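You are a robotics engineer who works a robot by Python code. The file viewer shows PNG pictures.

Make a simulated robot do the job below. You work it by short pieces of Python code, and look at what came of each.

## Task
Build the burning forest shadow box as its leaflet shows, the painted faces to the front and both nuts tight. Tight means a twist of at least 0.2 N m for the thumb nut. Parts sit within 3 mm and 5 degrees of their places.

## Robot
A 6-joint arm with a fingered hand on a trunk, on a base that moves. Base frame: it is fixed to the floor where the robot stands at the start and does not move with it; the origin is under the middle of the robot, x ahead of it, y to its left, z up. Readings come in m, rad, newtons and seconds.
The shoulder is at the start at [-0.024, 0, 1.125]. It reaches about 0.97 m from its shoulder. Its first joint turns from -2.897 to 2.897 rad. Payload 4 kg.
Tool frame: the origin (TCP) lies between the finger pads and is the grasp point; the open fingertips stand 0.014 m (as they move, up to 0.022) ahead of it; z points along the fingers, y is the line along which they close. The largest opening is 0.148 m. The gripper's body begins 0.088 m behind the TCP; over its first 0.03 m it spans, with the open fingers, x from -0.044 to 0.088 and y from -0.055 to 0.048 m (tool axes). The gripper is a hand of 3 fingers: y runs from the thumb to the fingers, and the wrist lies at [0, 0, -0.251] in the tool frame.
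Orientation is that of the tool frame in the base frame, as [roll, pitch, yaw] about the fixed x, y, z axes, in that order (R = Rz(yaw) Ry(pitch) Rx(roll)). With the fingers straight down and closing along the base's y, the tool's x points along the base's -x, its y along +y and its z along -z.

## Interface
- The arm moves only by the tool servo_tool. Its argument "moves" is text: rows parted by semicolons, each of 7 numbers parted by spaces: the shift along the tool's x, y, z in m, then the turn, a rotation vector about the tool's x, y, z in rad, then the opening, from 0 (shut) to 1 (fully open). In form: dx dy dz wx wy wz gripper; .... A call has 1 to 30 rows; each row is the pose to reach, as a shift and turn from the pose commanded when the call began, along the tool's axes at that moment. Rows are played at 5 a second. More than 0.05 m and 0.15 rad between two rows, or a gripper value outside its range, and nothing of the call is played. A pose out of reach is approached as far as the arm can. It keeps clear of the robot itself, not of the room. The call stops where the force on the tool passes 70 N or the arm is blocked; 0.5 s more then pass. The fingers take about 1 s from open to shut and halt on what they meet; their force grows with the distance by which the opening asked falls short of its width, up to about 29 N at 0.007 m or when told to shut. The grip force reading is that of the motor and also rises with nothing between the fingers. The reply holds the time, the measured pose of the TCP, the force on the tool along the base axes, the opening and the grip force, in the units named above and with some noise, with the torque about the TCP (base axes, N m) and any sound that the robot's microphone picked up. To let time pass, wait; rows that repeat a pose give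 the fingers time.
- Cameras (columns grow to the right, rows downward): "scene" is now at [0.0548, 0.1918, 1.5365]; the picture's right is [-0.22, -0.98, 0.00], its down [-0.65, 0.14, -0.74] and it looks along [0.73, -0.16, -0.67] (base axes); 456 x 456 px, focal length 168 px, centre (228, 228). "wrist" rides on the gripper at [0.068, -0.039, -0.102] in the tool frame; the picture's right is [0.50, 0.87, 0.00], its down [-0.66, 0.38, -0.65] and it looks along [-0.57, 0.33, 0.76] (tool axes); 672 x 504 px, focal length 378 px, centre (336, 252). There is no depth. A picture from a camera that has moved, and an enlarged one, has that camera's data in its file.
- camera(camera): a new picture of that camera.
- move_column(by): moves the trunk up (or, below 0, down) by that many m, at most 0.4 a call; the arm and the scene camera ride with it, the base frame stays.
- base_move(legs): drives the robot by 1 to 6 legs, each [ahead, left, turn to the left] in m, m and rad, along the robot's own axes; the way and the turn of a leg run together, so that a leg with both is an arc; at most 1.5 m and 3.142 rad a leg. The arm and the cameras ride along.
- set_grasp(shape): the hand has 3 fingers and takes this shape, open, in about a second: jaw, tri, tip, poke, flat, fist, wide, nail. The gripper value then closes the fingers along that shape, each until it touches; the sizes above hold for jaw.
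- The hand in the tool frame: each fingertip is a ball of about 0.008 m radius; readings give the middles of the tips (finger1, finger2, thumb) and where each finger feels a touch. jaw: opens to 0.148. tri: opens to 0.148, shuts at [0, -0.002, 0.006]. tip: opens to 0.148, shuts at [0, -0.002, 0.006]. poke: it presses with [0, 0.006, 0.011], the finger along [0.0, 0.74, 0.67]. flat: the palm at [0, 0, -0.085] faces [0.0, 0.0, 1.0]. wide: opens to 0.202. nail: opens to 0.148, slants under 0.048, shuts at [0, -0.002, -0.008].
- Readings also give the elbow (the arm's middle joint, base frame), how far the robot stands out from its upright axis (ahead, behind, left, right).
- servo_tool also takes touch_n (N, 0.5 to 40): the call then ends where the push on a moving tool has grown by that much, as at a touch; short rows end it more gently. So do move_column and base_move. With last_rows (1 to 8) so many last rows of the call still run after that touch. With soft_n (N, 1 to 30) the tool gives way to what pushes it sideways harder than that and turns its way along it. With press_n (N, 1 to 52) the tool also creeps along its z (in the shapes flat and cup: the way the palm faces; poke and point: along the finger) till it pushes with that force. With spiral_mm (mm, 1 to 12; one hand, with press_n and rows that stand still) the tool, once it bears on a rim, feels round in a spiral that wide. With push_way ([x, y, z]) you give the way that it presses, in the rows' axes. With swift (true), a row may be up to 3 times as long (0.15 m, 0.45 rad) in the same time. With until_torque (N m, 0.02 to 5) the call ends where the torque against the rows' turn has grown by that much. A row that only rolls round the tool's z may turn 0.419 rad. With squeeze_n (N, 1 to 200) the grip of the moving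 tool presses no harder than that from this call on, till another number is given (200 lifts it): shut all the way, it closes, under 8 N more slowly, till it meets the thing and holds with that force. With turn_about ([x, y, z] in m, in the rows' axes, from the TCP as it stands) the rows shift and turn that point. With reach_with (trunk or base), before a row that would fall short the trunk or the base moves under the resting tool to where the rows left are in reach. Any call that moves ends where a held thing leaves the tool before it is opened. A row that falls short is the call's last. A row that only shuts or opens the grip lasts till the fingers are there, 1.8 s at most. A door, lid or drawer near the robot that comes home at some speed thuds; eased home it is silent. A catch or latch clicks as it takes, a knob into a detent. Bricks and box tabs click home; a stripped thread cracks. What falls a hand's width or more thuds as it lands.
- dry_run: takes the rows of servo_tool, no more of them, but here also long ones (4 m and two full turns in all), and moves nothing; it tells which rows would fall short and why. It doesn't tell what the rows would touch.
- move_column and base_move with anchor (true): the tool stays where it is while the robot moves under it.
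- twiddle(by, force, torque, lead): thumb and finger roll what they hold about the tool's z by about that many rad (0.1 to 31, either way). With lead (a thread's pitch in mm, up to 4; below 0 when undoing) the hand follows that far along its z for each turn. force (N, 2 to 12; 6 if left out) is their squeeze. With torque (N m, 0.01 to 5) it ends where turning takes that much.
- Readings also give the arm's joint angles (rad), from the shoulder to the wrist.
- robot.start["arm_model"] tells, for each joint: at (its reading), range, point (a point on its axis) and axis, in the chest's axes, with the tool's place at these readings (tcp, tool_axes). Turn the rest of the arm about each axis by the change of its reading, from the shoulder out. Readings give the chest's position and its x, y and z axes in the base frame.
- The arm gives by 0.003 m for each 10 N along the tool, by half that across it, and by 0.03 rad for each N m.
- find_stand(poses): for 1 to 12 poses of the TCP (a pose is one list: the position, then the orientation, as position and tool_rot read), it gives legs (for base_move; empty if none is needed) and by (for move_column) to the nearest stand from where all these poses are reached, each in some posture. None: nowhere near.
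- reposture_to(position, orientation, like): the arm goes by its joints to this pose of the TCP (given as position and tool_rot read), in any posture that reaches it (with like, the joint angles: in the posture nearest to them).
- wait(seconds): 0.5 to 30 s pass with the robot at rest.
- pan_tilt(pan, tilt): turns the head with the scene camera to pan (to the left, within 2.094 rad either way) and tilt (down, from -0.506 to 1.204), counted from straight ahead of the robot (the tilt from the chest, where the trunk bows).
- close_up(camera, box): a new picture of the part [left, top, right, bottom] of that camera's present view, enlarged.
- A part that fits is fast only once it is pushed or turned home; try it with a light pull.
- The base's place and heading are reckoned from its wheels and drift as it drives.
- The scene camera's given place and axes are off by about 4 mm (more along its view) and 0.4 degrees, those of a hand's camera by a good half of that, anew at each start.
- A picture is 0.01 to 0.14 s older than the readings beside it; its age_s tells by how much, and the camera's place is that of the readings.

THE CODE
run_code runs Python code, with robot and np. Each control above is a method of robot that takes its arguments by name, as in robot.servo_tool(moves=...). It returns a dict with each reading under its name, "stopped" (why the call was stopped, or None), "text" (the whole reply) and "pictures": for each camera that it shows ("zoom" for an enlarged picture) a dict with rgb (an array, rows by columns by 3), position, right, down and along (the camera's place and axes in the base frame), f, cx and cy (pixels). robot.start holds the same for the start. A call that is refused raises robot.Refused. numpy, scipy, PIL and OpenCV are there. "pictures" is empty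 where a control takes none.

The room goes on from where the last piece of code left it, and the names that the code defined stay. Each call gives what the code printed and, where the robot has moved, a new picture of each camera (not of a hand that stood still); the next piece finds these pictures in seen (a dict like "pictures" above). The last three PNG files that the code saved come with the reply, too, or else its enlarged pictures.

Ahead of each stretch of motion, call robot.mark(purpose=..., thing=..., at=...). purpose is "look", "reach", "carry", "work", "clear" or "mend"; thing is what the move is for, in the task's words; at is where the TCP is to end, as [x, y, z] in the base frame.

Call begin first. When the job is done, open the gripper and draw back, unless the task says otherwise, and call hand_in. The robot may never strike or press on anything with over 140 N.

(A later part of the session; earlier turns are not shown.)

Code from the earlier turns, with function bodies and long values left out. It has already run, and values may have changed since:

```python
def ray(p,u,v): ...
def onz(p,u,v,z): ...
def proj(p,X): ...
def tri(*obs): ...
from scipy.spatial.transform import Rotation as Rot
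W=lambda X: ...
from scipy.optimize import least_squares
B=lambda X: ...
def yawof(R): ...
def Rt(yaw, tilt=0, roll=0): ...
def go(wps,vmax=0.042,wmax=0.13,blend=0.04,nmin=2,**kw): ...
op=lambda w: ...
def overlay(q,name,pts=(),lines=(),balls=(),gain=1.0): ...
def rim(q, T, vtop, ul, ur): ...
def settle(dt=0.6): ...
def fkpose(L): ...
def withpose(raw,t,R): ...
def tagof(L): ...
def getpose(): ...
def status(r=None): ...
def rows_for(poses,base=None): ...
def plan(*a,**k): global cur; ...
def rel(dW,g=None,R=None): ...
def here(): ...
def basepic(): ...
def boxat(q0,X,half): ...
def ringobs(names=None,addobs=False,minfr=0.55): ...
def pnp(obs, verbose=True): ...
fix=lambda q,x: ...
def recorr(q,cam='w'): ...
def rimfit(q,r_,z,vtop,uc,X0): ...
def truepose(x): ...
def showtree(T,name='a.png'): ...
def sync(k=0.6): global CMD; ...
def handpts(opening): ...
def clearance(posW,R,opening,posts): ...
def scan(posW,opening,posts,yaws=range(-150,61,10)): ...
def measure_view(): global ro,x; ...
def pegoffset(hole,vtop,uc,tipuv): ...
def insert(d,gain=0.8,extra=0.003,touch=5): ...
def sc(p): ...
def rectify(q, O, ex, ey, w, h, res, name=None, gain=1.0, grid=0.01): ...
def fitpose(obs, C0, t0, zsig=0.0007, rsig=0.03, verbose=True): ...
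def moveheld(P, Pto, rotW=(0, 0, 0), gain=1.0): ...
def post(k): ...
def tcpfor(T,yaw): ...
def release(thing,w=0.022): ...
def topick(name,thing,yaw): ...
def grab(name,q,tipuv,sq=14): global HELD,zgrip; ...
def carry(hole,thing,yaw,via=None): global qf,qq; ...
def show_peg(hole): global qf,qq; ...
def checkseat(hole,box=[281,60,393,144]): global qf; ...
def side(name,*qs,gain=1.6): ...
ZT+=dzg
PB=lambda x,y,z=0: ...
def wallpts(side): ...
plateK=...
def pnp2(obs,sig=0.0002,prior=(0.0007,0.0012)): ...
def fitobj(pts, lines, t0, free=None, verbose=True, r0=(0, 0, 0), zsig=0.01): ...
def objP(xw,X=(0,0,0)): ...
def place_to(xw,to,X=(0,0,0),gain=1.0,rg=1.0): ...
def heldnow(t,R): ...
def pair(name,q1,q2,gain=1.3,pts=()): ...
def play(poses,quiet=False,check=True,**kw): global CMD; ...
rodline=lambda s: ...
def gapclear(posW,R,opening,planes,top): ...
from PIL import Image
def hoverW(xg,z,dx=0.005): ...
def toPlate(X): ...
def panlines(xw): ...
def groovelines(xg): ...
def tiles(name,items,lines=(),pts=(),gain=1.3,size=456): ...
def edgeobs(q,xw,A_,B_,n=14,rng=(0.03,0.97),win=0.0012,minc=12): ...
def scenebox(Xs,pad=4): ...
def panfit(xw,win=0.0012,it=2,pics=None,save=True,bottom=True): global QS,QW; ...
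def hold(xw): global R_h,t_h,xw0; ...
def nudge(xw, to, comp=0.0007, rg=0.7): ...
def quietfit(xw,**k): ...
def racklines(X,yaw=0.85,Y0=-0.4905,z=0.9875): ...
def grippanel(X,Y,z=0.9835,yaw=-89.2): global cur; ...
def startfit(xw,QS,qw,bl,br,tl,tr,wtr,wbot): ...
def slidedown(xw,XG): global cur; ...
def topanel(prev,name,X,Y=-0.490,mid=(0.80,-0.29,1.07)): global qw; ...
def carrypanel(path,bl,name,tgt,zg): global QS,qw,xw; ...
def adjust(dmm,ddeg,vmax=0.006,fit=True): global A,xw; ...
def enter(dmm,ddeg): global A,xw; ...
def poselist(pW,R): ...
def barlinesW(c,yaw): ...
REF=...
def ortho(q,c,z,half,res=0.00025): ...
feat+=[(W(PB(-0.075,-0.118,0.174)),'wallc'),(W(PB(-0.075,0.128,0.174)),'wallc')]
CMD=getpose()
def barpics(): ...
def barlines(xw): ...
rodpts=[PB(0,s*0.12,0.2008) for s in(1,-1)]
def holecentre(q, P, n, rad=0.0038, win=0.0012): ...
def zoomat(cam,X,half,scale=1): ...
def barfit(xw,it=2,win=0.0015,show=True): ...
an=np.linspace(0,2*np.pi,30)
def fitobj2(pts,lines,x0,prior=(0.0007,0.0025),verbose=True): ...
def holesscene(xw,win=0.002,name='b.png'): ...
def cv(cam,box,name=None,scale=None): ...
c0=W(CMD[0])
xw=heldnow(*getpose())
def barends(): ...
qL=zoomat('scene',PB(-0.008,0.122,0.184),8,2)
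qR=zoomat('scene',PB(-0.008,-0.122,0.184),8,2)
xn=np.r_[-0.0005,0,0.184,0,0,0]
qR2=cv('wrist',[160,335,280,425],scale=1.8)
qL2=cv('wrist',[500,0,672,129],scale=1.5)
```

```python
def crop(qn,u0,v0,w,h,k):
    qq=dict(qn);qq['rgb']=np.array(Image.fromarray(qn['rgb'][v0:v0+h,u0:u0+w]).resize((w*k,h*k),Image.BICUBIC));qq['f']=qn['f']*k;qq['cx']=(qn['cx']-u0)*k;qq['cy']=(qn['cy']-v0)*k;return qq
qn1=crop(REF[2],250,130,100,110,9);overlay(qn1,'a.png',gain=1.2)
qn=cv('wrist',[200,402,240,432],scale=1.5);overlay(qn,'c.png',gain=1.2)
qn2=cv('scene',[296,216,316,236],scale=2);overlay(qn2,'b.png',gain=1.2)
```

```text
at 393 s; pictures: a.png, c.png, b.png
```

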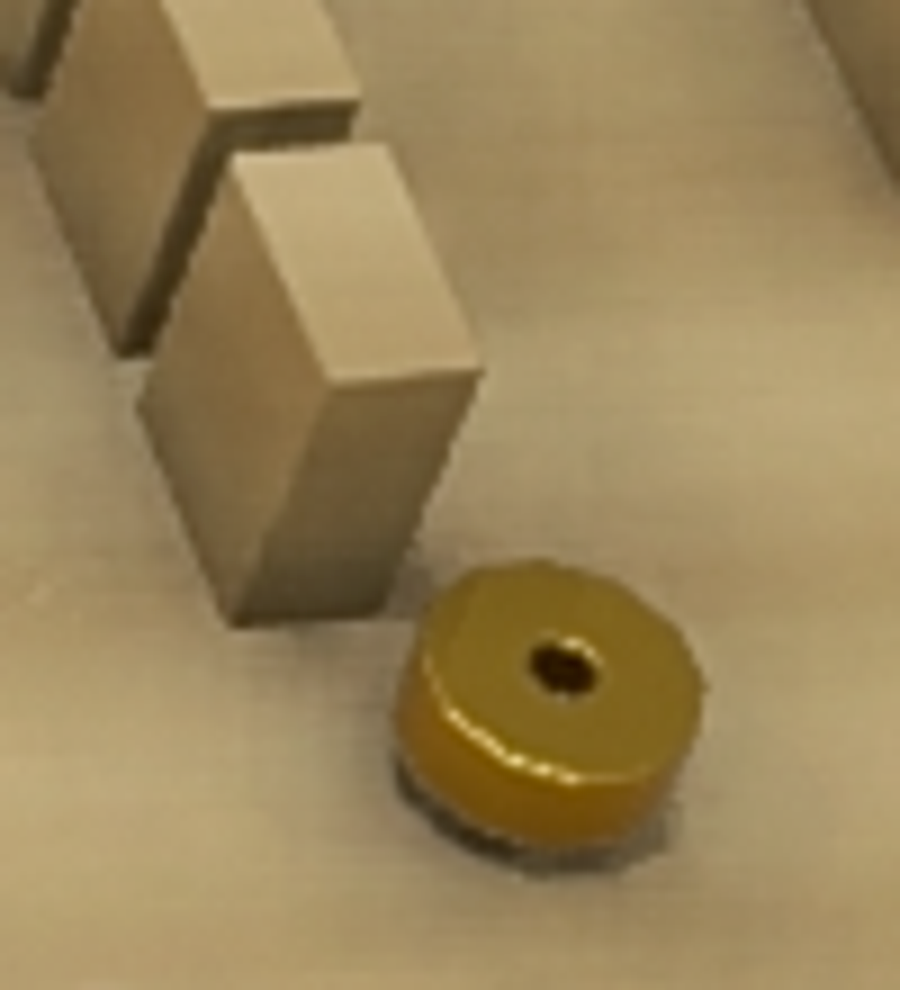

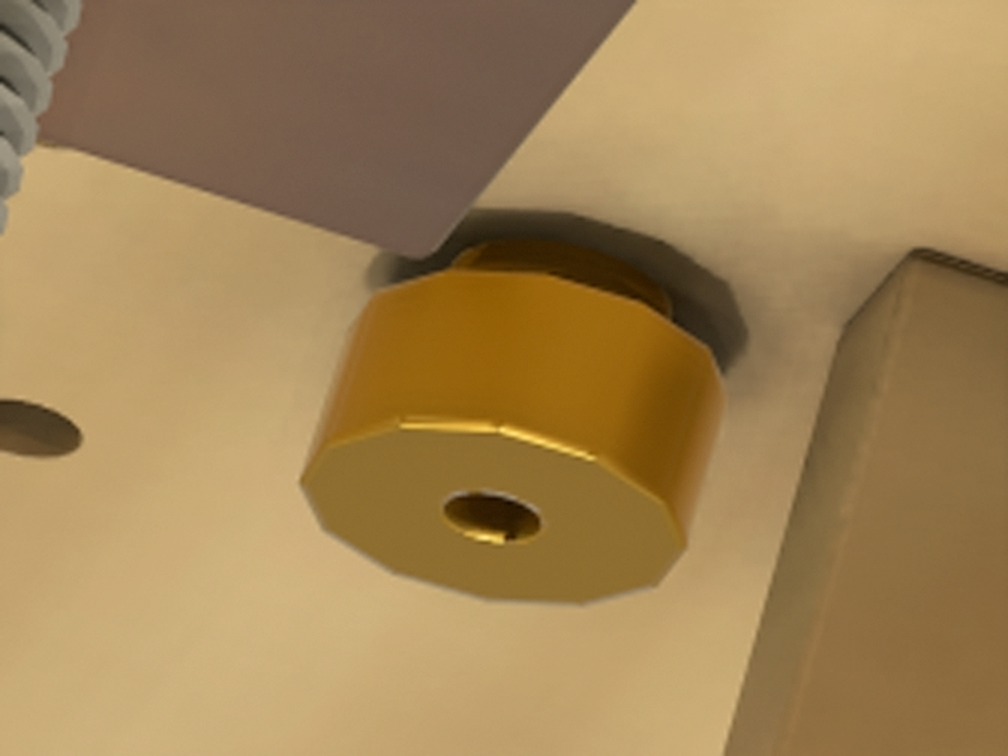

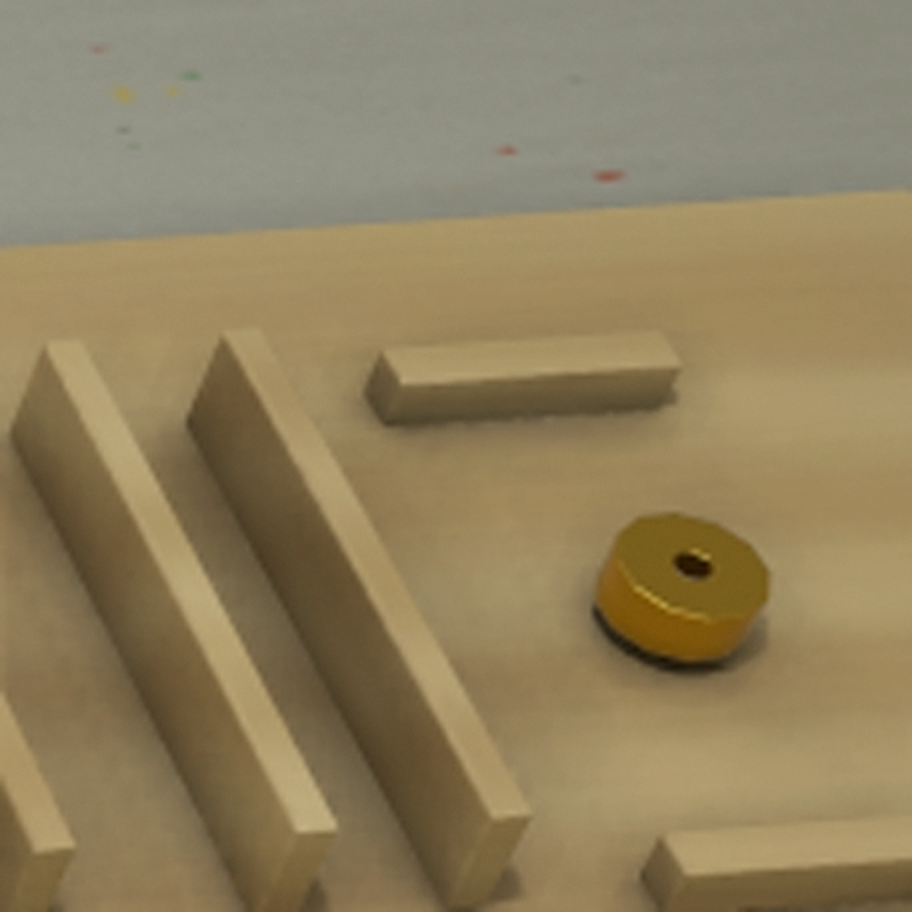

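```python
c1,e=tri((qn1,565,668),(qn,492,516));print('nut1 top by two views',W(c1),e)
zt=W(c1)[2]
print('corners',[np.linalg.norm(onz(qn,u,v,zt)-onz(qn,492,516,zt)).round(4) for u,v in((301,482),(687,545),(400,430),(500,432),(585,602),(395,574))])
# head height from the near corner
top=onz(qn,400,424,zt);o,d=ray(qn,447,272);s=np.linalg.norm((top-o)[:2])/np.linalg.norm(d[:2]);print('head bottom z',(o+d*s)[2])
for z in(0.8344,0.8354,0.8364): print(z,W(onz(qn1,565,668,z)).round(4),W(onz(qn2,692,564,z)).round(4))
print('block foot',[W(onz(qn1,u,v,ZT)).round(4) for u,v in((232,629),(380,617),(137,408))])
f=onz(qn1,232,629,ZT);o,d=ray(qn1,331,384);s=np.linalg.norm((f-o)[:2])/np.linalg.norm(d[:2]);print('block top',(o+d*s)[2])
print('rail foot',W(onz(qn2,458,910,ZT)).round(4),W(onz(qn2,187,422,ZT)).round(4),'rail top',[W(onz(qn2,527,815,z)).round(4) for z in(0.838,0.843)])
```

```text
nut1 top by two views [ 0.771  -0.5885  0.8336] [0.0011534570120862345, 0.001153457012085988]
corners [np.float64(0.0133), np.float64(0.0136), np.float64(0.0128), np.float64(0.0131), np.float64(0.0132), np.float64(0.0132)]
head bottom z 0.8227965140733957
0.8344 [ 0.769  -0.5876  0.8344] [ 0.8952 -0.8303  0.8344]
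0.8354 [ 0.7683 -0.5871  0.8354] [ 0.8943 -0.8295  0.8354]
0.8364 [ 0.7676 -0.5865  0.8364] [ 0.8935 -0.8288  0.8364]
block foot [array([ 0.7876, -0.5652,  0.8184]), array([ 0.7878, -0.5801,  0.8184]), array([ 0.8152, -0.5645,  0.8184])]
block top 0.8567180746042747
rail foot [ 0.8329 -0.767   0.8184] [ 0.9525 -0.7637  0.8184] rail top [array([ 0.8371, -0.774 ,  0.838 ]), array([ 0.833 , -0.7705,  0.843 ])]
at 393 s; pictures: none, as the robot has not moved
```

```python
x=np.zeros(6)
release('top bar',0.056)
h0=W(CMD[0]);N1=np.array([0.7692,-0.5877,0.834])
robot.mark(purpose='reach',thing='thumb nut',at=list(B([N1[0],N1[1],0.836])))
go([((h0[0],h0[1],1.04),None,op(0.056)),((h0[0]+0.002,h0[1]-0.01,1.085),None,None),((0.72,-0.28,1.07),None,None),((N1[0],N1[1]+0.02,0.96),Rt(-53),None),((N1[0],N1[1],0.895),Rt(-53),op(0.08))],blend=[0.01,0.03,0.1,0.05])
cur=robot.set_grasp(shape='tip');G=1.0
print(cur['text'])
QS=cv('scene',[105,225,205,325],scale=2.4);overlay(QS,'a.png',gain=1.3)
```

```text
t 398.9 pos [ 0.7719 -0.5883  0.8935] rpy [ -0.24   0.29 -52.89] F [-0.2  0.4  0. ] T [ 0.01 -0.04  0.01] open 0.0788 grip 0.1 q7 -0.972 stop None
    err [ 2.7 -0.6 -1.5] [-0.24  0.29  0.11]
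clock: 399.8
position: [0.8985, -0.3665, 0.8943]
tool_rot: [-3.139, -0.004, 2.481]
wrist_force: [0.1, -1.0, 0.1]
wrist_torque: [-0.01, -0.02, 0.0]
opening: 0.1432
grip_force: 0.3
shape: tip
fingertips: [[0.0713, 0.0411, 0.0059], [-0.07, 0.04, 0.0071], [0.0002, -0.0818, 0.0056]]
joint angles: [0.621, 0.569, 0.0, 1.801, 0.122, 0.672, -0.97]
elbow: [0.6566, -0.3592, 1.3952]
trunk travel left (down, up): [-0.275, 0.042]
robot x, y, heading: [0.4095, -0.3706, 0.656]
stands out: [0.458, 0.278, 0.359, 0.362]
chest position: [0.3688, -0.4056, 1.1295]
chest axes: [[0.7867, 0.603, -0.1322], [-0.6083, 0.7937, 0.0], [0.105, 0.0804, 0.9912]]
head pan, tilt: [-0.471, 0.801]
stops so far: 1
at 400 s; pictures: scene, wrist, a.png
```

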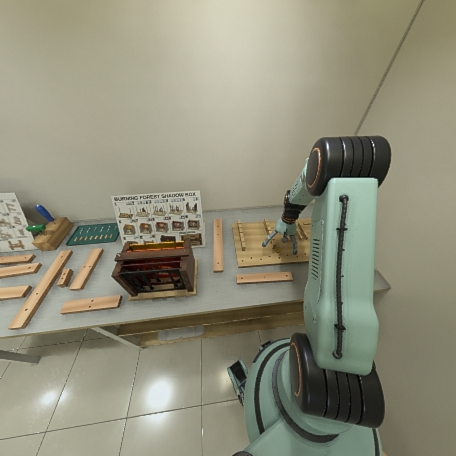

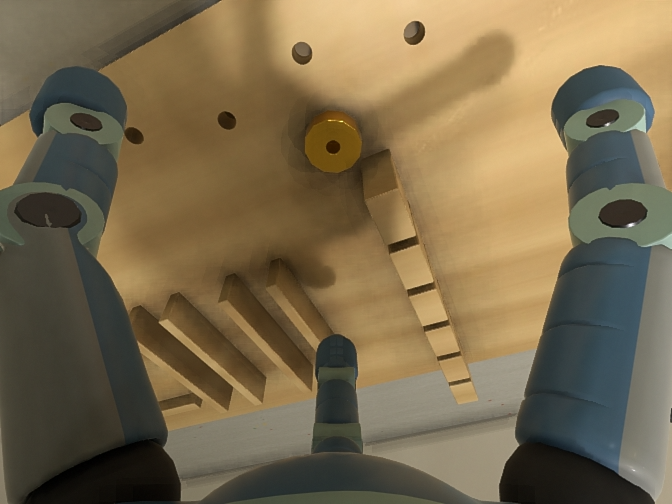

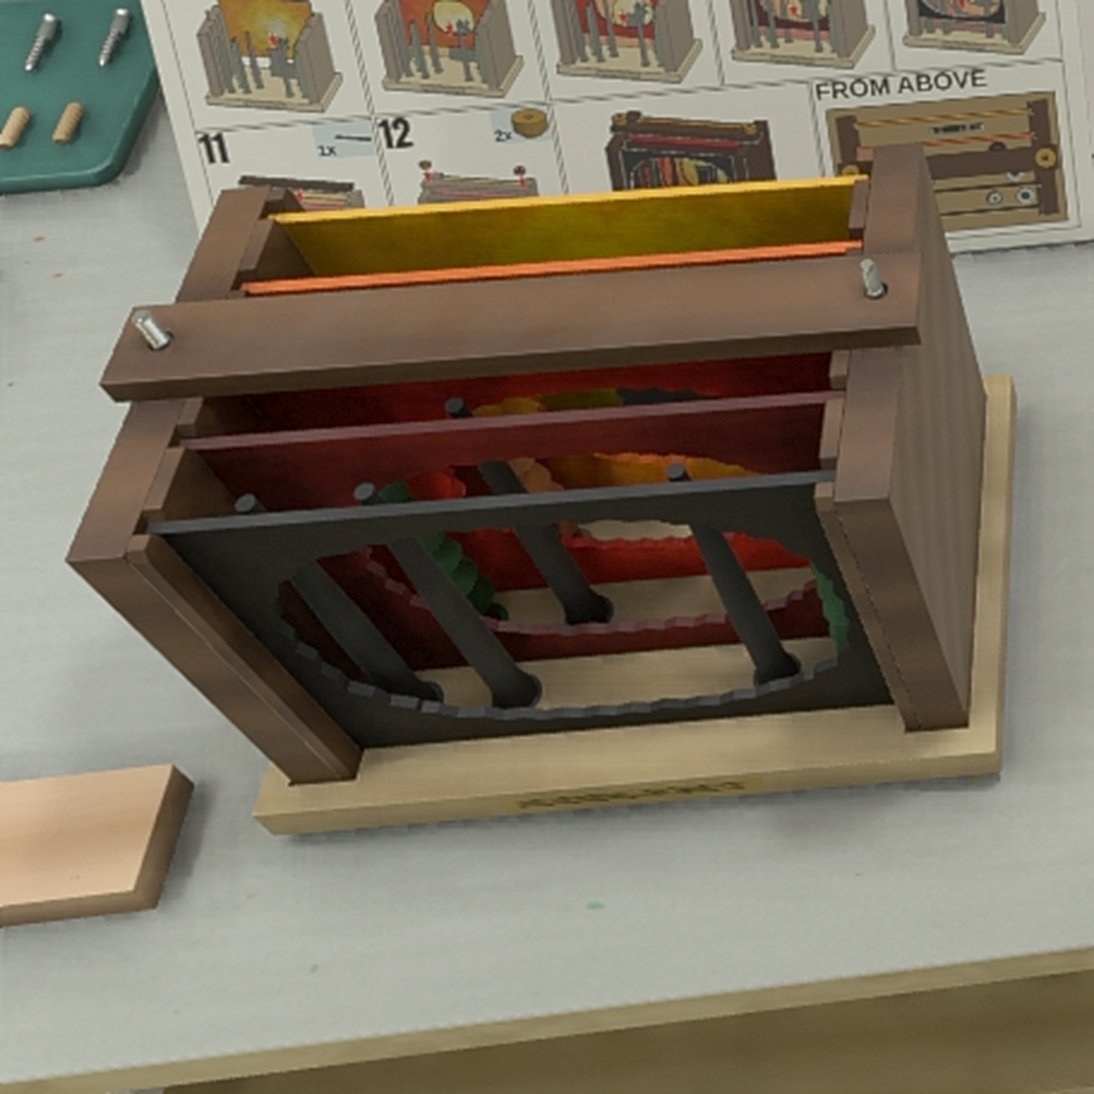

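```python
sync(1.0)
qn=zoomat('wrist',B(N1),56,1.6);qs=zoomat('scene',B(N1),8,1.7)
C,r_,m=holecentre(qn,B(N1),np.array([0,0,1.]),rad=0.003,win=0.002);C,r_,m=holecentre(qn,C,np.array([0,0,1.]),rad=0.003,win=0.001);print('wrist',W(C),r_,m)
C2,r2,m2=holecentre(qs,B(N1),np.array([0,0,1.]),rad=0.003,win=0.0015);print('scene',W(C2),r2,m2)
Ct,e=tri((qn,*proj(qn,C)),(qs,*proj(qs,C2)));print(W(Ct),e)
circ=lambda C,r_:[C+r_*np.array([np.cos(a),np.sin(a),0]) for a in an]
overlay(qn,'a.png',lines=[circ(C,r_),circ(C,0.013)]);overlay(qs,'b.png',lines=[circ(C2,r2),circ(C2,0.013)])
for c,nm in feat[:5]:
    u,v=proj(basepic(),B(c))
    if 20<u<650 and 15<v<300:
        qh=zoomat('wrist',B(c),40,1);Ch,rh,mh=holecentre(qh,B(c),np.array([0,0,1.]),rad=0.004,win=0.002);print(c.round(4),W(Ch).round(4),round(rh,4),mh)
```

```text
wrist [ 0.7677 -0.5877  0.834 ] 0.0033385171304393443 36
scene [ 0.7691 -0.5873  0.834 ] 0.003245435599218118 36
[ 0.7672 -0.5868  0.836 ] [0.0005889426502283977, 0.0005889426502282851]
[ 0.731  -0.5858  0.8184] [ 0.7297 -0.5861  0.8184] 0.0045 36
[ 0.7316 -0.6795  0.8184] [ 0.731  -0.6789  0.8184] 0.0045 36
at 400 s; pictures: a.png, b.png
```

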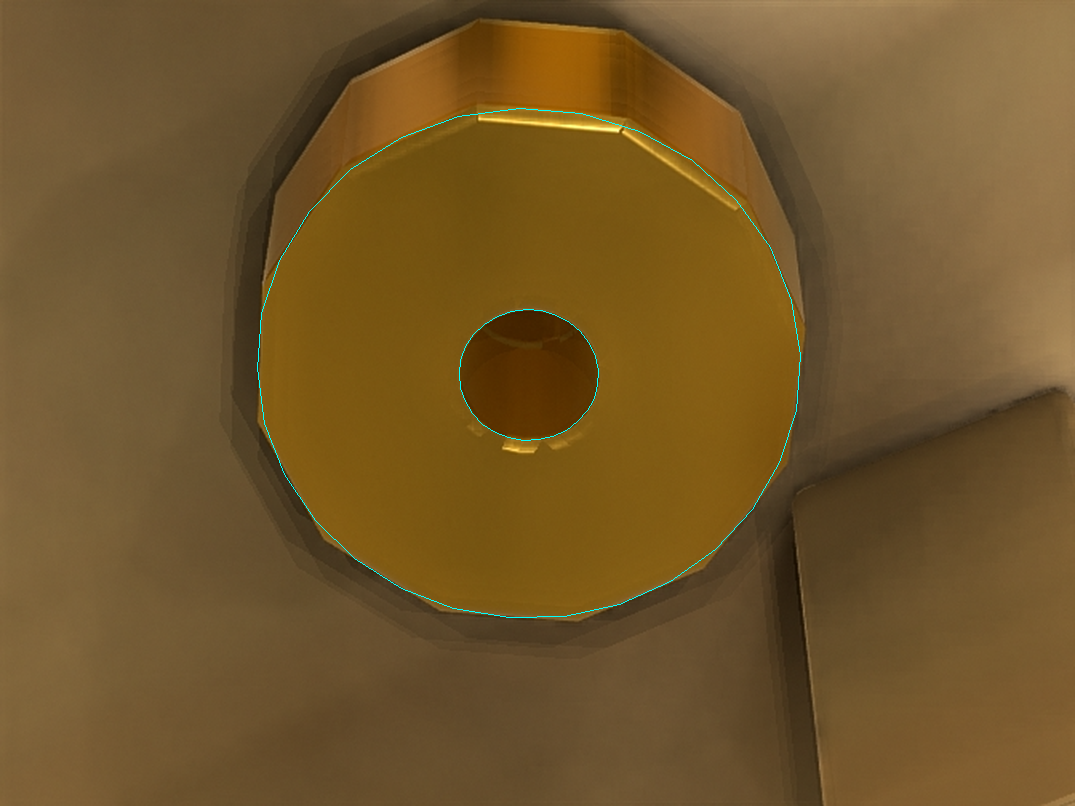

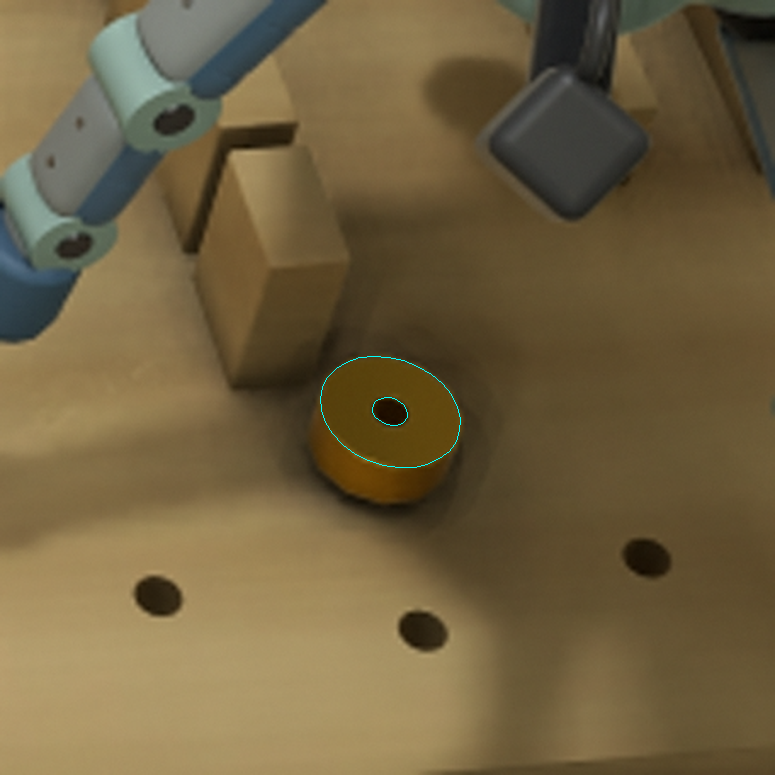

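```python
g1=np.array([0.7679,-0.5877,0.8355])
go([((g1[0],g1[1],0.872),Rt(-53),op(0.039)),((g1[0],g1[1],0.850),Rt(-53),op(0.039))],vmax=0.007,blend=0.003)
sync(0.5)
qn=zoomat('wrist',B(N1),80,1.6)
C,r_,m=holecentre(qn,B(g1*[1,1,0]+[0,0,0.834]),np.array([0,0,1.]),rad=0.0033,win=0.0025);C,r_,m=holecentre(qn,C,np.array([0,0,1.]),rad=0.0033,win=0.001);print('wrist',W(C),r_,m,here())
overlay(qn,'a.png',lines=[circ(C,r_),circ(C,0.0132)]);print(cur['fingertips'])
```

```text
t 402.0 pos [ 0.7673 -0.5867  0.8504] rpy [  0.15  -0.1  -52.83] F [-0.7  0.6 -0.1] T [0.   0.   0.01] open 0.0422 grip 1.9 q7 -0.991 stop None
    err [-0.6  1.   0.4] [ 0.15 -0.1   0.17]
wrist [ 0.7665 -0.5871  0.834 ] 0.003300008736098759 36 [ 0.7673 -0.5867  0.8504]
[[0.0194, 0.0113, 0.0042], [-0.0191, 0.0118, 0.0039], [0.0004, -0.0288, 0.0045]]
at 402 s; pictures: scene, wrist, a.png
```

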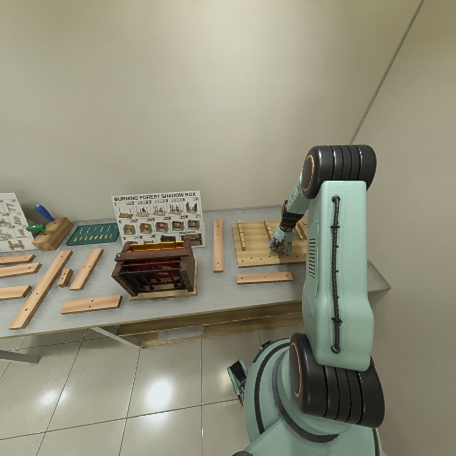

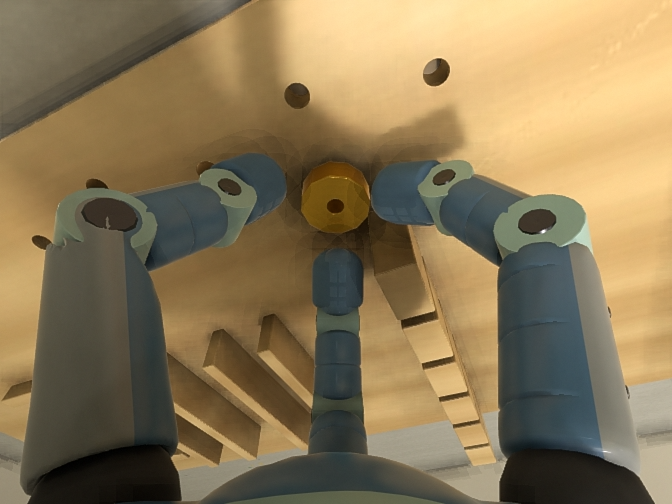

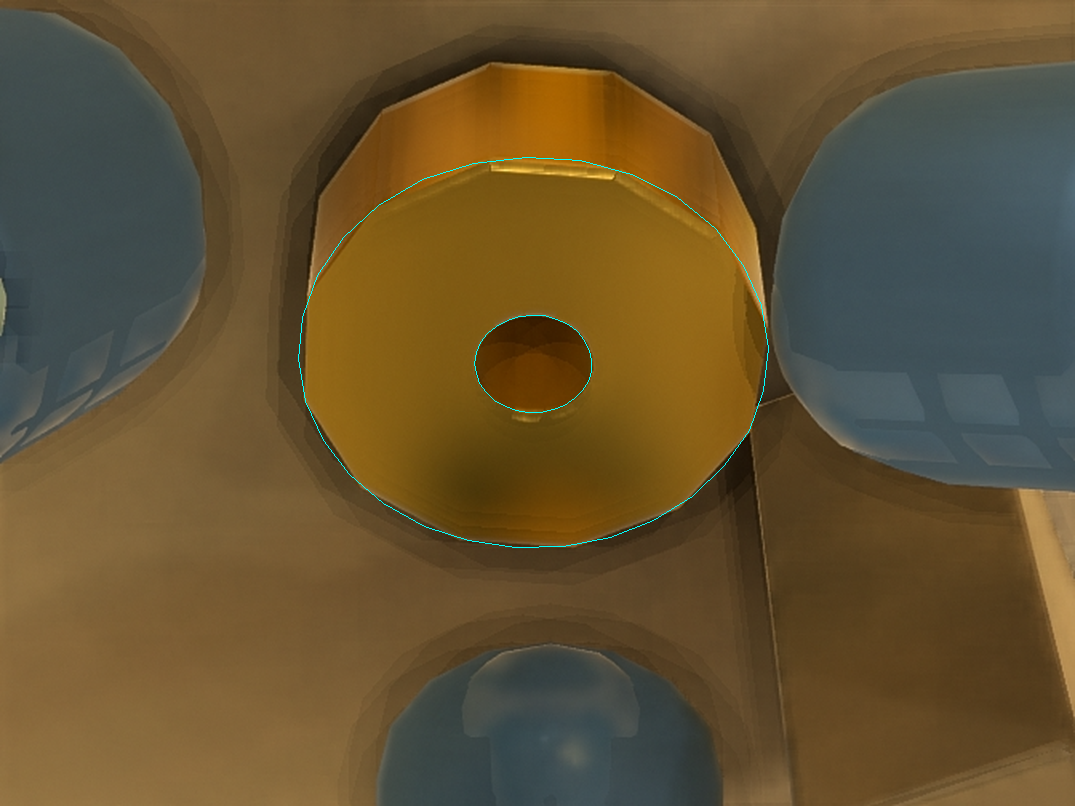

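```python
c0=W(CMD[0]);d=np.array([0.7679,-0.5861,0.8348])-here()
go([(c0+[d[0]*0.7,d[1]*0.7,-0.005],CMD[1],None),(c0+[d[0]*0.7,d[1]*0.7,d[2]],CMD[1],None)],vmax=0.005,blend=0.001,touch_n=3)
print(cur['fingertips'])
if not cur['stopped']:
    play([rel([0,0,0],0)],squeeze_n=10)
    for i in range(3):
        if cur['grip_force']>8: break
        cur=robot.wait(seconds=0.5)
print(cur['text'])
qn=cv('wrist',[236,150,436,300],scale=1.6);overlay(qn,'a.png')
```

```text
t 403.3 pos [ 0.768  -0.5871  0.8353] rpy [  0.13  -0.11 -52.84] F [ 0.6 -0.2  0.6] T [0.01 0.02 0.  ] open 0.0385 grip 0.1 q7 -0.995 stop None
    err [-0.  -0.3  0.6] [ 0.05 -0.06  0.07]
[[0.0243, 0.0142, 0.006], [-0.0246, 0.0137, 0.0064], [-0.0007, -0.0268, 0.0059]]
t 404.4 pos [ 0.7684 -0.5872  0.8353] rpy [  0.16  -0.16 -52.73] F [-0.1 -1.   0.2] T [ 0.02  0.01 -0.01] open 0.0208 grip 6.8 q7 -0.997 stop None
    ['mean force: [0.03, 0.24, 0.26]', 'touch: [[0.0123, 0.006, 0.0056], [-0.0133, 0.0075, 0.0056], [-0.0001, -0.0102, 0.006]]']
    err [ 0.3 -0.4  0.6] [ 0.09 -0.11  0.18]
clock: 405.4
position: [0.8946, -0.3679, 0.8353]
tool_rot: [3.141, 0.003, 2.481]
wrist_force: [0.4, 0.2, 0.3]
mean force: [-0.08, -0.18, -0.16]
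wrist_torque: [0.0, 0.02, -0.01]
opening: 0.0209
grip_force: 8.7
shape: tip
fingertips: [[0.0162, 0.01, 0.0054], [-0.0171, 0.0105, 0.0044], [-0.0003, -0.017, 0.0062]]
touch: [[0.0113, 0.006, 0.0046], [-0.013, 0.0072, 0.0048], [-0.0005, -0.0106, 0.0059]]
joint angles: [0.614, 0.679, 0.0, 1.819, 0.15, 0.538, -0.997]
elbow: [0.6843, -0.3566, 1.3612]
trunk travel left (down, up): [-0.275, 0.042]
robot x, y, heading: [0.4095, -0.3706, 0.656]
stands out: [0.445, 0.278, 0.359, 0.349]
chest position: [0.3688, -0.4056, 1.1295]
chest axes: [[0.7867, 0.603, -0.1323], [-0.6083, 0.7937, 0.0], [0.105, 0.0804, 0.9912]]
head pan, tilt: [-0.471, 0.801]
stops so far: 1
at 405 s; pictures: scene, wrist, a.png
```

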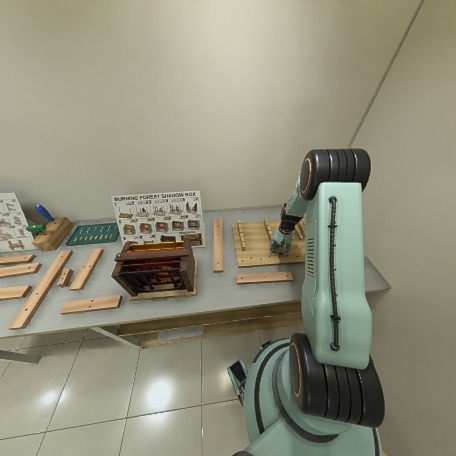

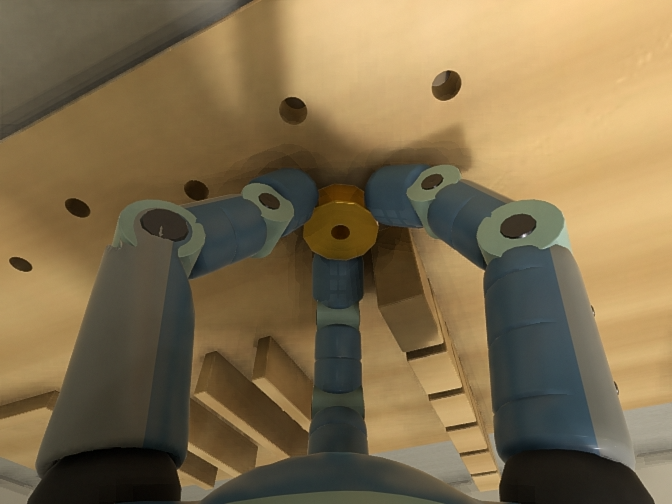

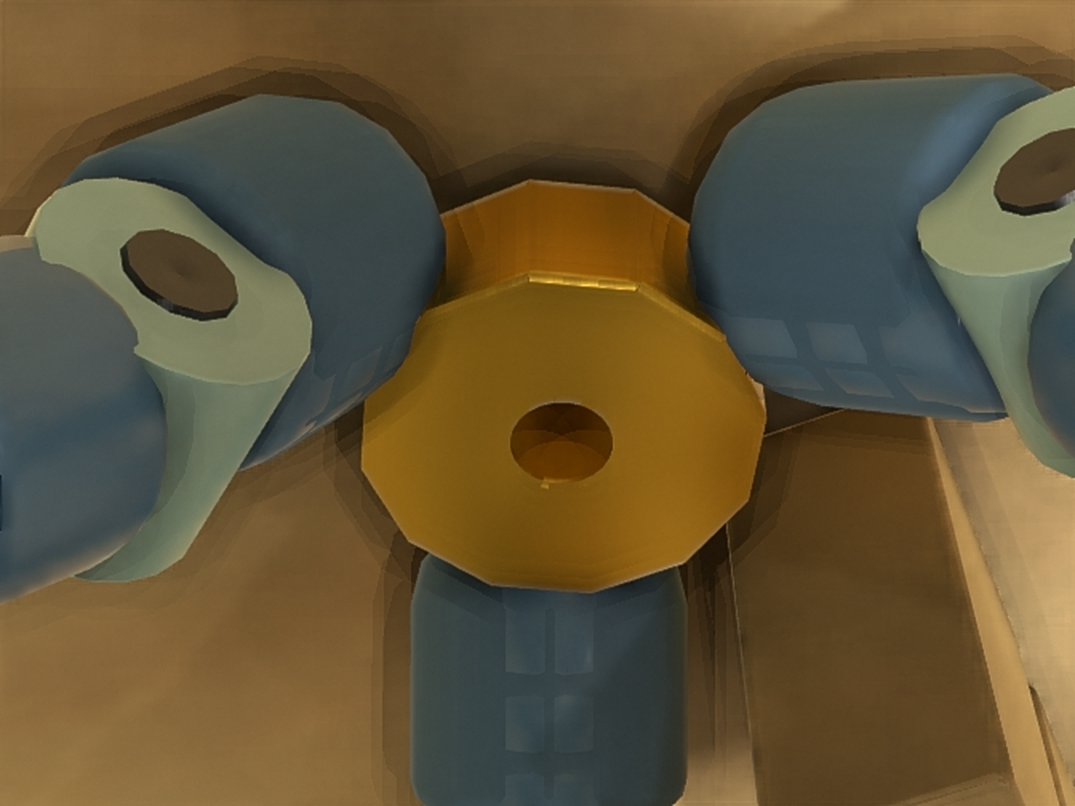

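```python
RL=W(PB(0,0.12,0.2008));RR_=W(PB(0,-0.12,0.2008));h0=W(CMD[0]);zg=here()[2]
Rh=Rt(-107);off=W(Rh@np.array([-0.0005,0.0015,0]))
tn=np.array([RL[0]-off[0],RL[1]-off[1],1.060])
robot.mark(purpose='carry',thing='thumb nut',at=list(B([tn[0],tn[1],1.042])))
go([((h0[0],h0[1],0.90),Rt(-53),0),((0.74,-0.40,1.06),None,0),((0.69,-0.15,1.08),None,0),((tn[0],tn[1],1.078),Rh,0),(tn,Rh,0)],vmax=0.04,blend=[0.02,0.1,0.1,0.012])
print(cur['fingertips'],cur['touch'])
qw=cv('wrist',[236,130,436,280],scale=1.7);overlay(qw,'c.png',pts=[B(RL)],gain=1.2)
qs=zoomat('scene',B(RL+[0,0,0.012]),9,2);overlay(qs,'a.png',pts=[B(RL)],gain=1.3)
```

```text
t 410.4 pos [0.6594 0.0839 1.0586] rpy [  -0.07   -0.1  -107.05] F [ 0.2  0.5 -0.6] T [ 0.    0.01 -0.01] open 0.0209 grip 10.1 q7 1.299 stop None
    ['touch: [[0.0138, 0.006, 0.005], [-0.0122, 0.0067, 0.0039], [0.0001, -0.0107, 0.0063]]']
    err [-1.6 -0.7 -1.4] [-0.07 -0.1  -0.05]
[[0.0162, 0.01, 0.0054], [-0.0171, 0.0105, 0.0044], [-0.0006, -0.0161, 0.0065]] [[0.0138, 0.006, 0.005], [-0.0122, 0.0067, 0.0039], [0.0001, -0.0107, 0.0063]]
at 410 s; pictures: scene, wrist, c.png, a.png
```

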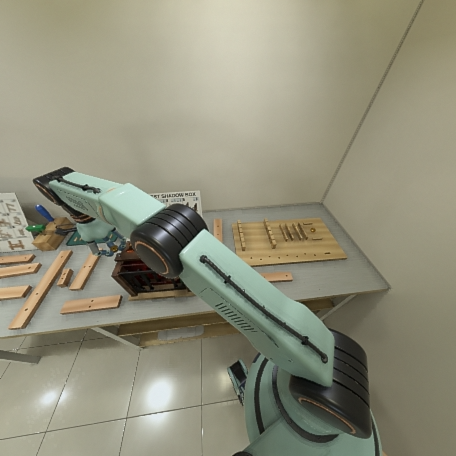

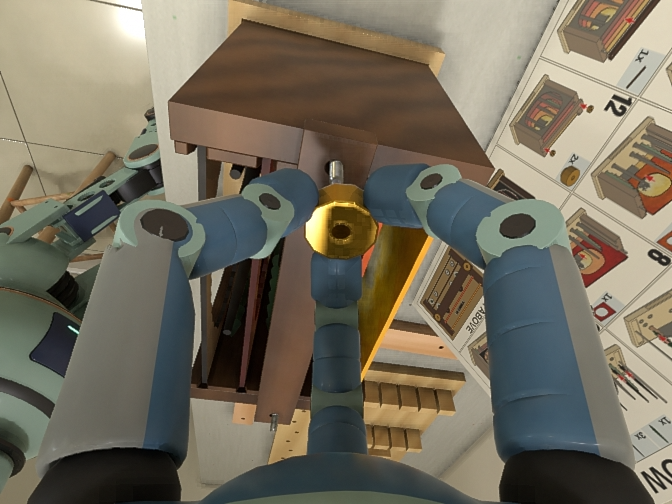

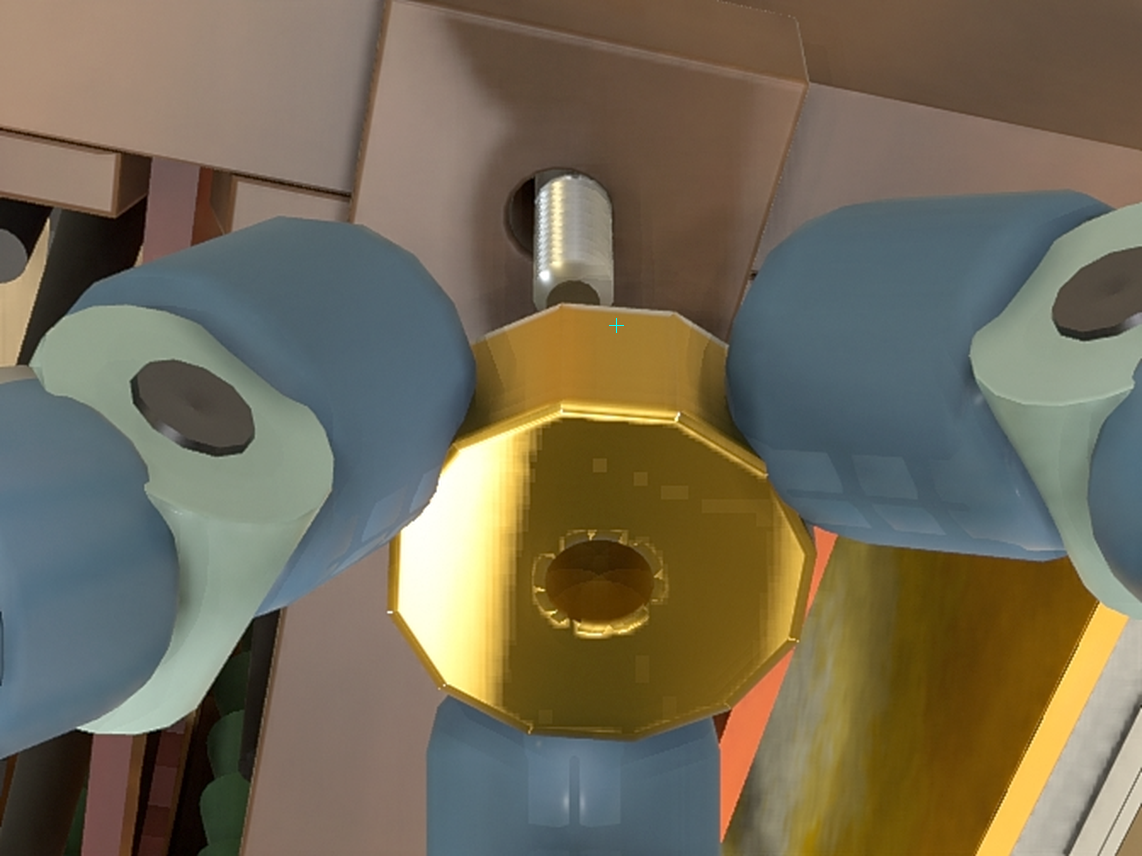

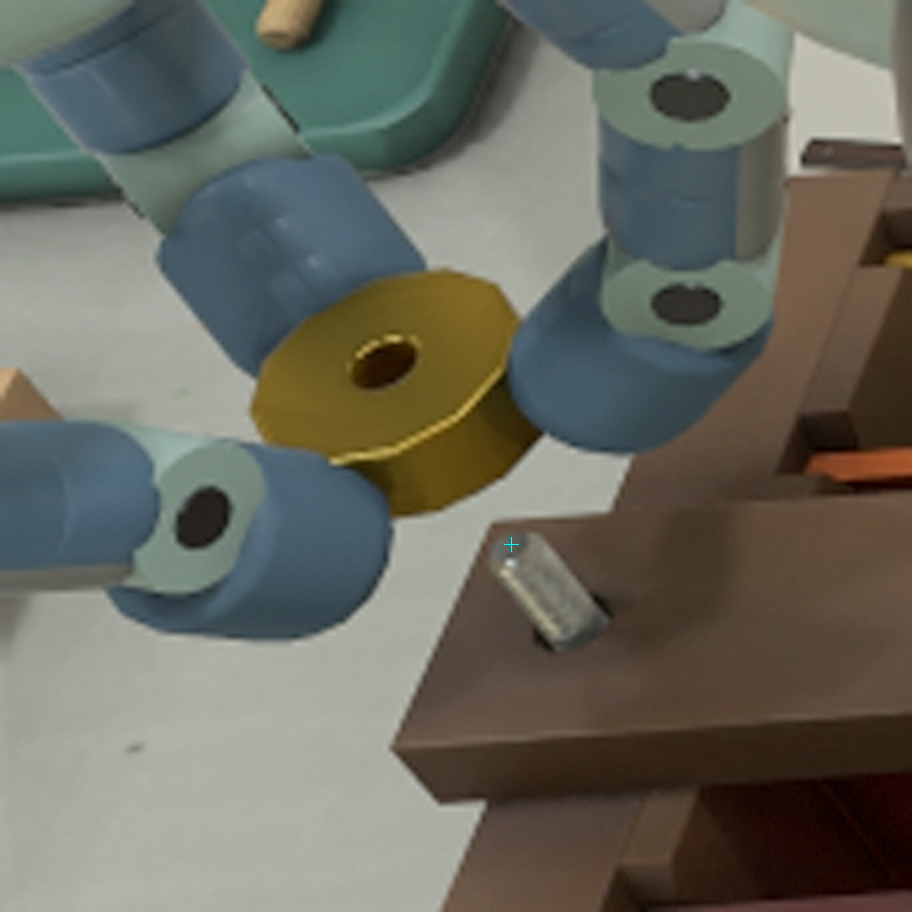

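```python
qr=zoomat('wrist',B(RR_),40,1.2);overlay(qr,'b.png',pts=[B(RR_)],gain=1.3)
qt=cv('wrist',[308,150,364,192],scale=1.3);overlay(qt,'a.png',gain=1.4)
qf=cv('wrist',[160,0,520,270],scale=1.7);overlay(qf,'c.png',pts=[PB(*k) if np.size(k)==3 else k for k in (plateK.values() if isinstance(plateK,dict) else plateK)],gain=1.2);print(plateK)
```

```text
{'BR': array([0.7713, 0.0254, 0.8254]), 'BL': array([0.6966, 0.2945, 0.8254]), 'FL': array([0.529 , 0.2479, 0.8254]), 'FR': array([ 0.6036, -0.0211,  0.8254]), 'rodL': array([0.618 , 0.2523, 1.0262]), 'rodR': array([0.6822, 0.021 , 1.0262])}
at 410 s; pictures: b.png, a.png, c.png
```

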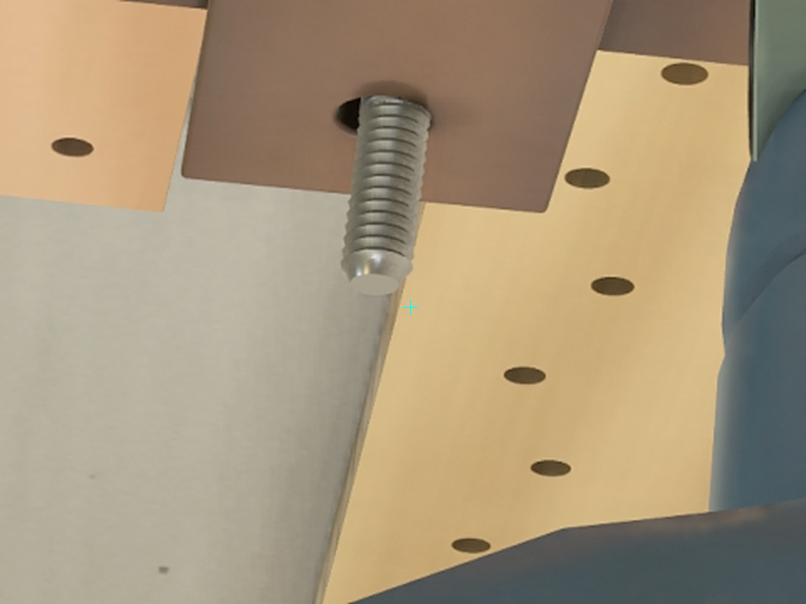

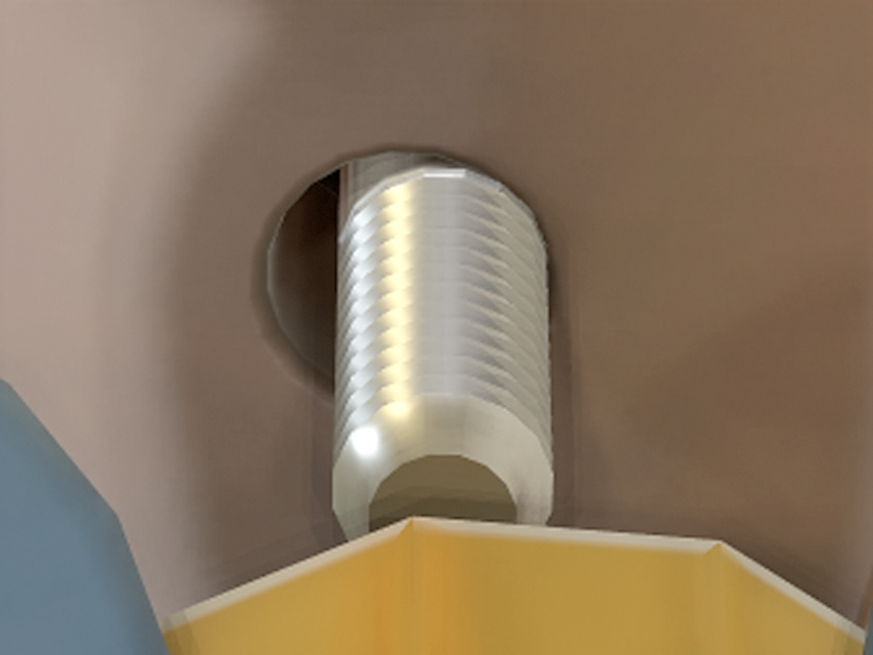

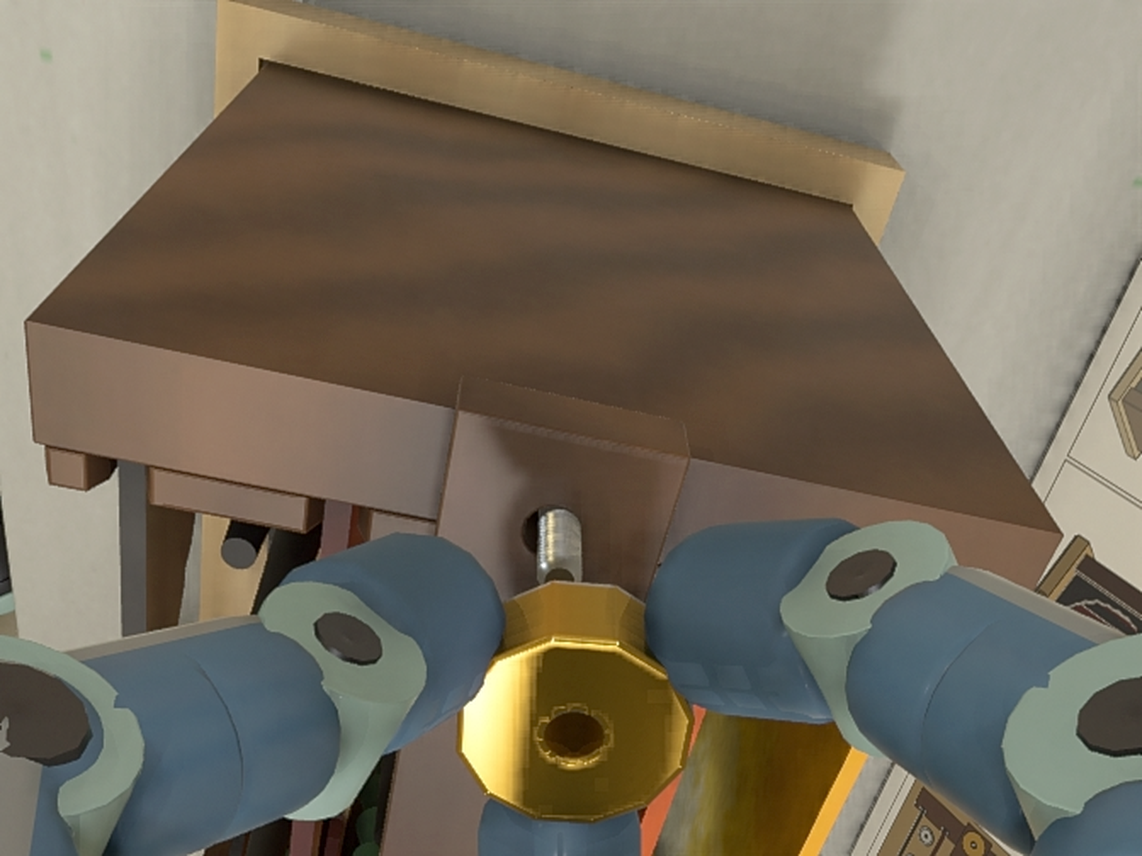

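```python
def nutfit(corn,bot,qw,holeS,qs,known,rod,x0=None,Rn0=0.0132,verbose=True):
    # corn: 12 top corners in the wrist picture in order (None where hidden); bot: {index:uv} lower corners
    t,R=getpose()
    def model(p):
        Rn=Rot.from_rotvec([p[3],p[4],0])*Rot.from_rotvec([0,0,p[5]]);c=B(rod)+p[:3]
        return c,Rn
    i0=next(i for i,c in enumerate(corn) if c is not None)
    c0=t+R@np.array([0,0.0015,0.0015]);d=onz(qw,*corn[i0],c0[2])-c0;a0=np.arctan2(d[1],d[0])+np.radians(30)*i0
    def f(p):
        c,Rn=model(p);xx=p[6:12];r=[];Q=fix(qw,xx)
        def add(P,q,uv,s): r.extend((proj(q,P)-np.array(uv)-.5)*((P-q['position'])@q['along'])/q['f']/s)
        for i,uv in enumerate(corn):
            if uv is not None: add(c+Rn.apply([p[12]*np.cos(-i*np.pi/6),p[12]*np.sin(-i*np.pi/6),-0.0003]),Q,uv,0.00015)
        for i,uv in bot.items(): add(c+Rn.apply([p[12]*np.cos(-i*np.pi/6),p[12]*np.sin(-i*np.pi/6),-p[13]]),Q,uv,0.00015)
        add(c,qs,holeS,0.00015)
        for P,q,uv,s in known: add(P,fix(q,xx),uv,s)
        return np.r_[r,xx[:3]/0.004,xx[3:]/0.006,(p[12]-Rn0)/0.0002,(p[13]-0.0107)/0.0007,p[3:5]/0.05]
    s=least_squares(f,np.r_[c0-B(rod),0,0,a0,np.zeros(6),Rn0,0.0107],x_scale=0.001)
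    sd=np.sqrt(np.diag(np.linalg.inv(s.jac.T@s.jac)));c,Rn=model(s.x);ax=Rn.apply([0,0,1.])
    bc=W(c-0.016*ax)-rod
    print('top-rod',(W(s.x[:3])*1000).round(2),'+-',(sd[:3]*1000).round(2),'tilt W',np.degrees(W([s.x[3],s.x[4],0])).round(2),np.degrees(sd[3:5]).round(2),'R,h',(s.x[12:]*1000).round(2),'cam',(s.x[6:12]*1000).round(2))
    print('bottom-rod',(bc*1000).round(2));print('res',s.fun[:-10].round(1))
    t2,R2=truepose(s.x[6:12]);print('true tool - FK',(W(t2-t)*1000).round(2),'tool tilt',yawof(R2).round(2),'nut top in tool',(R2.T@(c-t2)*1000).round(2))
    return s.x,bc
C2,r2,m2=holecentre(qs,onz(qs,385,362,1.057),np.array([0,0,1.]),rad=0.0033,win=0.001);hs=proj(qs,C2)-.5;print(hs,r2)
corn=[(562,405),(680,413),(768,472),(816,556),(797,641),(729,709),(637,741),(530,734),(443,687),(389,612),None,(457,447)]
known=[(B(RL),qt,(442.5,518.7),0.00015),(B(RR_),qr,(375,284),0.0004),(plateK['BL'],qf,(904,171),0.0007)]
pn,bc=nutfit(corn,{0:(562,305),1:(676,311)},qw,hs,qs,known,RL)
```

```text
[383.6254 364.8897] 0.003278838781157253
top-rod [ 1.54 -0.4  31.87] +- [0.13 0.15 0.19] tilt W [-0.08 -1.1   0.  ] [0.54 0.52] R,h [13.2  11.51] cam [ 2.46  1.17 -0.1  -2.19  3.2   3.05]
bottom-rod [ 1.85 -0.42 15.87]
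res [-0.5  0.  -0.5  0.5  1.6 -0.6 -0.8 -0.5  0.1  0.2  0.8 -0.4 -1.2 -0.1  0.  -0.2 -0.5  0.2  0.8 -0.1 -0.7 -0.2  0.8 -0.3 -0.6  0.8  0.2 -0.7  0.6  0.5 -0.2
  0.2  0.1 -0.5]
true tool - FK [ 3.06 -0.36  1.03] tool tilt [   0.21   -0.08 -107.06] nut top in tool [0.19 1.34 1.58]
at 410 s; pictures: none, as the robot has not moved
```

```python
xcam=pn[6:12].copy();t0,R0=getpose();ntop0=B(RL)+pn[:3]
go([(W(CMD[0])+[-0.0016,0.0004,-0.0125],CMD[1],0)],vmax=0.004,nmin=3)
def nutscene(rod,ntop0,t0,name='a.png'):
    t,R=getpose();pred=ntop0+(t-t0);qs=zoomat('scene',pred-[0,0,0.008],8,2)
    C,r_,m=holecentre(qs,pred,np.array([0,0,1.]),rad=0.0033,win=0.0018);C,r_,m=holecentre(qs,C,np.array([0,0,1.]),rad=0.0033,win=0.001)
    print('pred top-rod',((W(pred)-rod)*1000).round(2),'scene',((W(C)-rod)*1000).round(2),round(r_*1000,2),m)
    overlay(qs,name,lines=[circ(C,r_),circ(C,0.0132)],pts=[B(rod)],gain=1.3);return C,qs
C,qs=nutscene(RL,ntop0,t0)
qw=cv('wrist',[236,130,436,280],scale=1.7);overlay(fix(qw,xcam),'c.png',pts=[B(RL)],lines=[circ(B(RL)-[0,0,0.0135],0.003)],gain=1.2)
qr=zoomat('wrist',B(RR_),40,1.2);overlay(fix(qr,xcam),'b.png',pts=[B(RR_)],gain=1.3)
```

```text
t 411.6 pos [0.66   0.0845 1.0465] rpy [  -0.05   -0.01 -107.02] F [-0.1  0.7 -0.6] T [ 0.01 -0.    0.02] open 0.021 grip 9.7 q7 1.299 stop None
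    ['touch: [[0.0127, 0.0062, 0.0044], [-0.012, 0.0065, 0.0053], [-0.0004, -0.0121, 0.0052]]']
    err [ 0.6 -0.6 -1. ] [-0.05 -0.01 -0.02]
pred top-rod [ 2.15  0.18 19.81] scene [ 1.37  0.49 19.81] 3.29 36
at 412 s; pictures: scene, wrist, a.png, c.png, b.png
```

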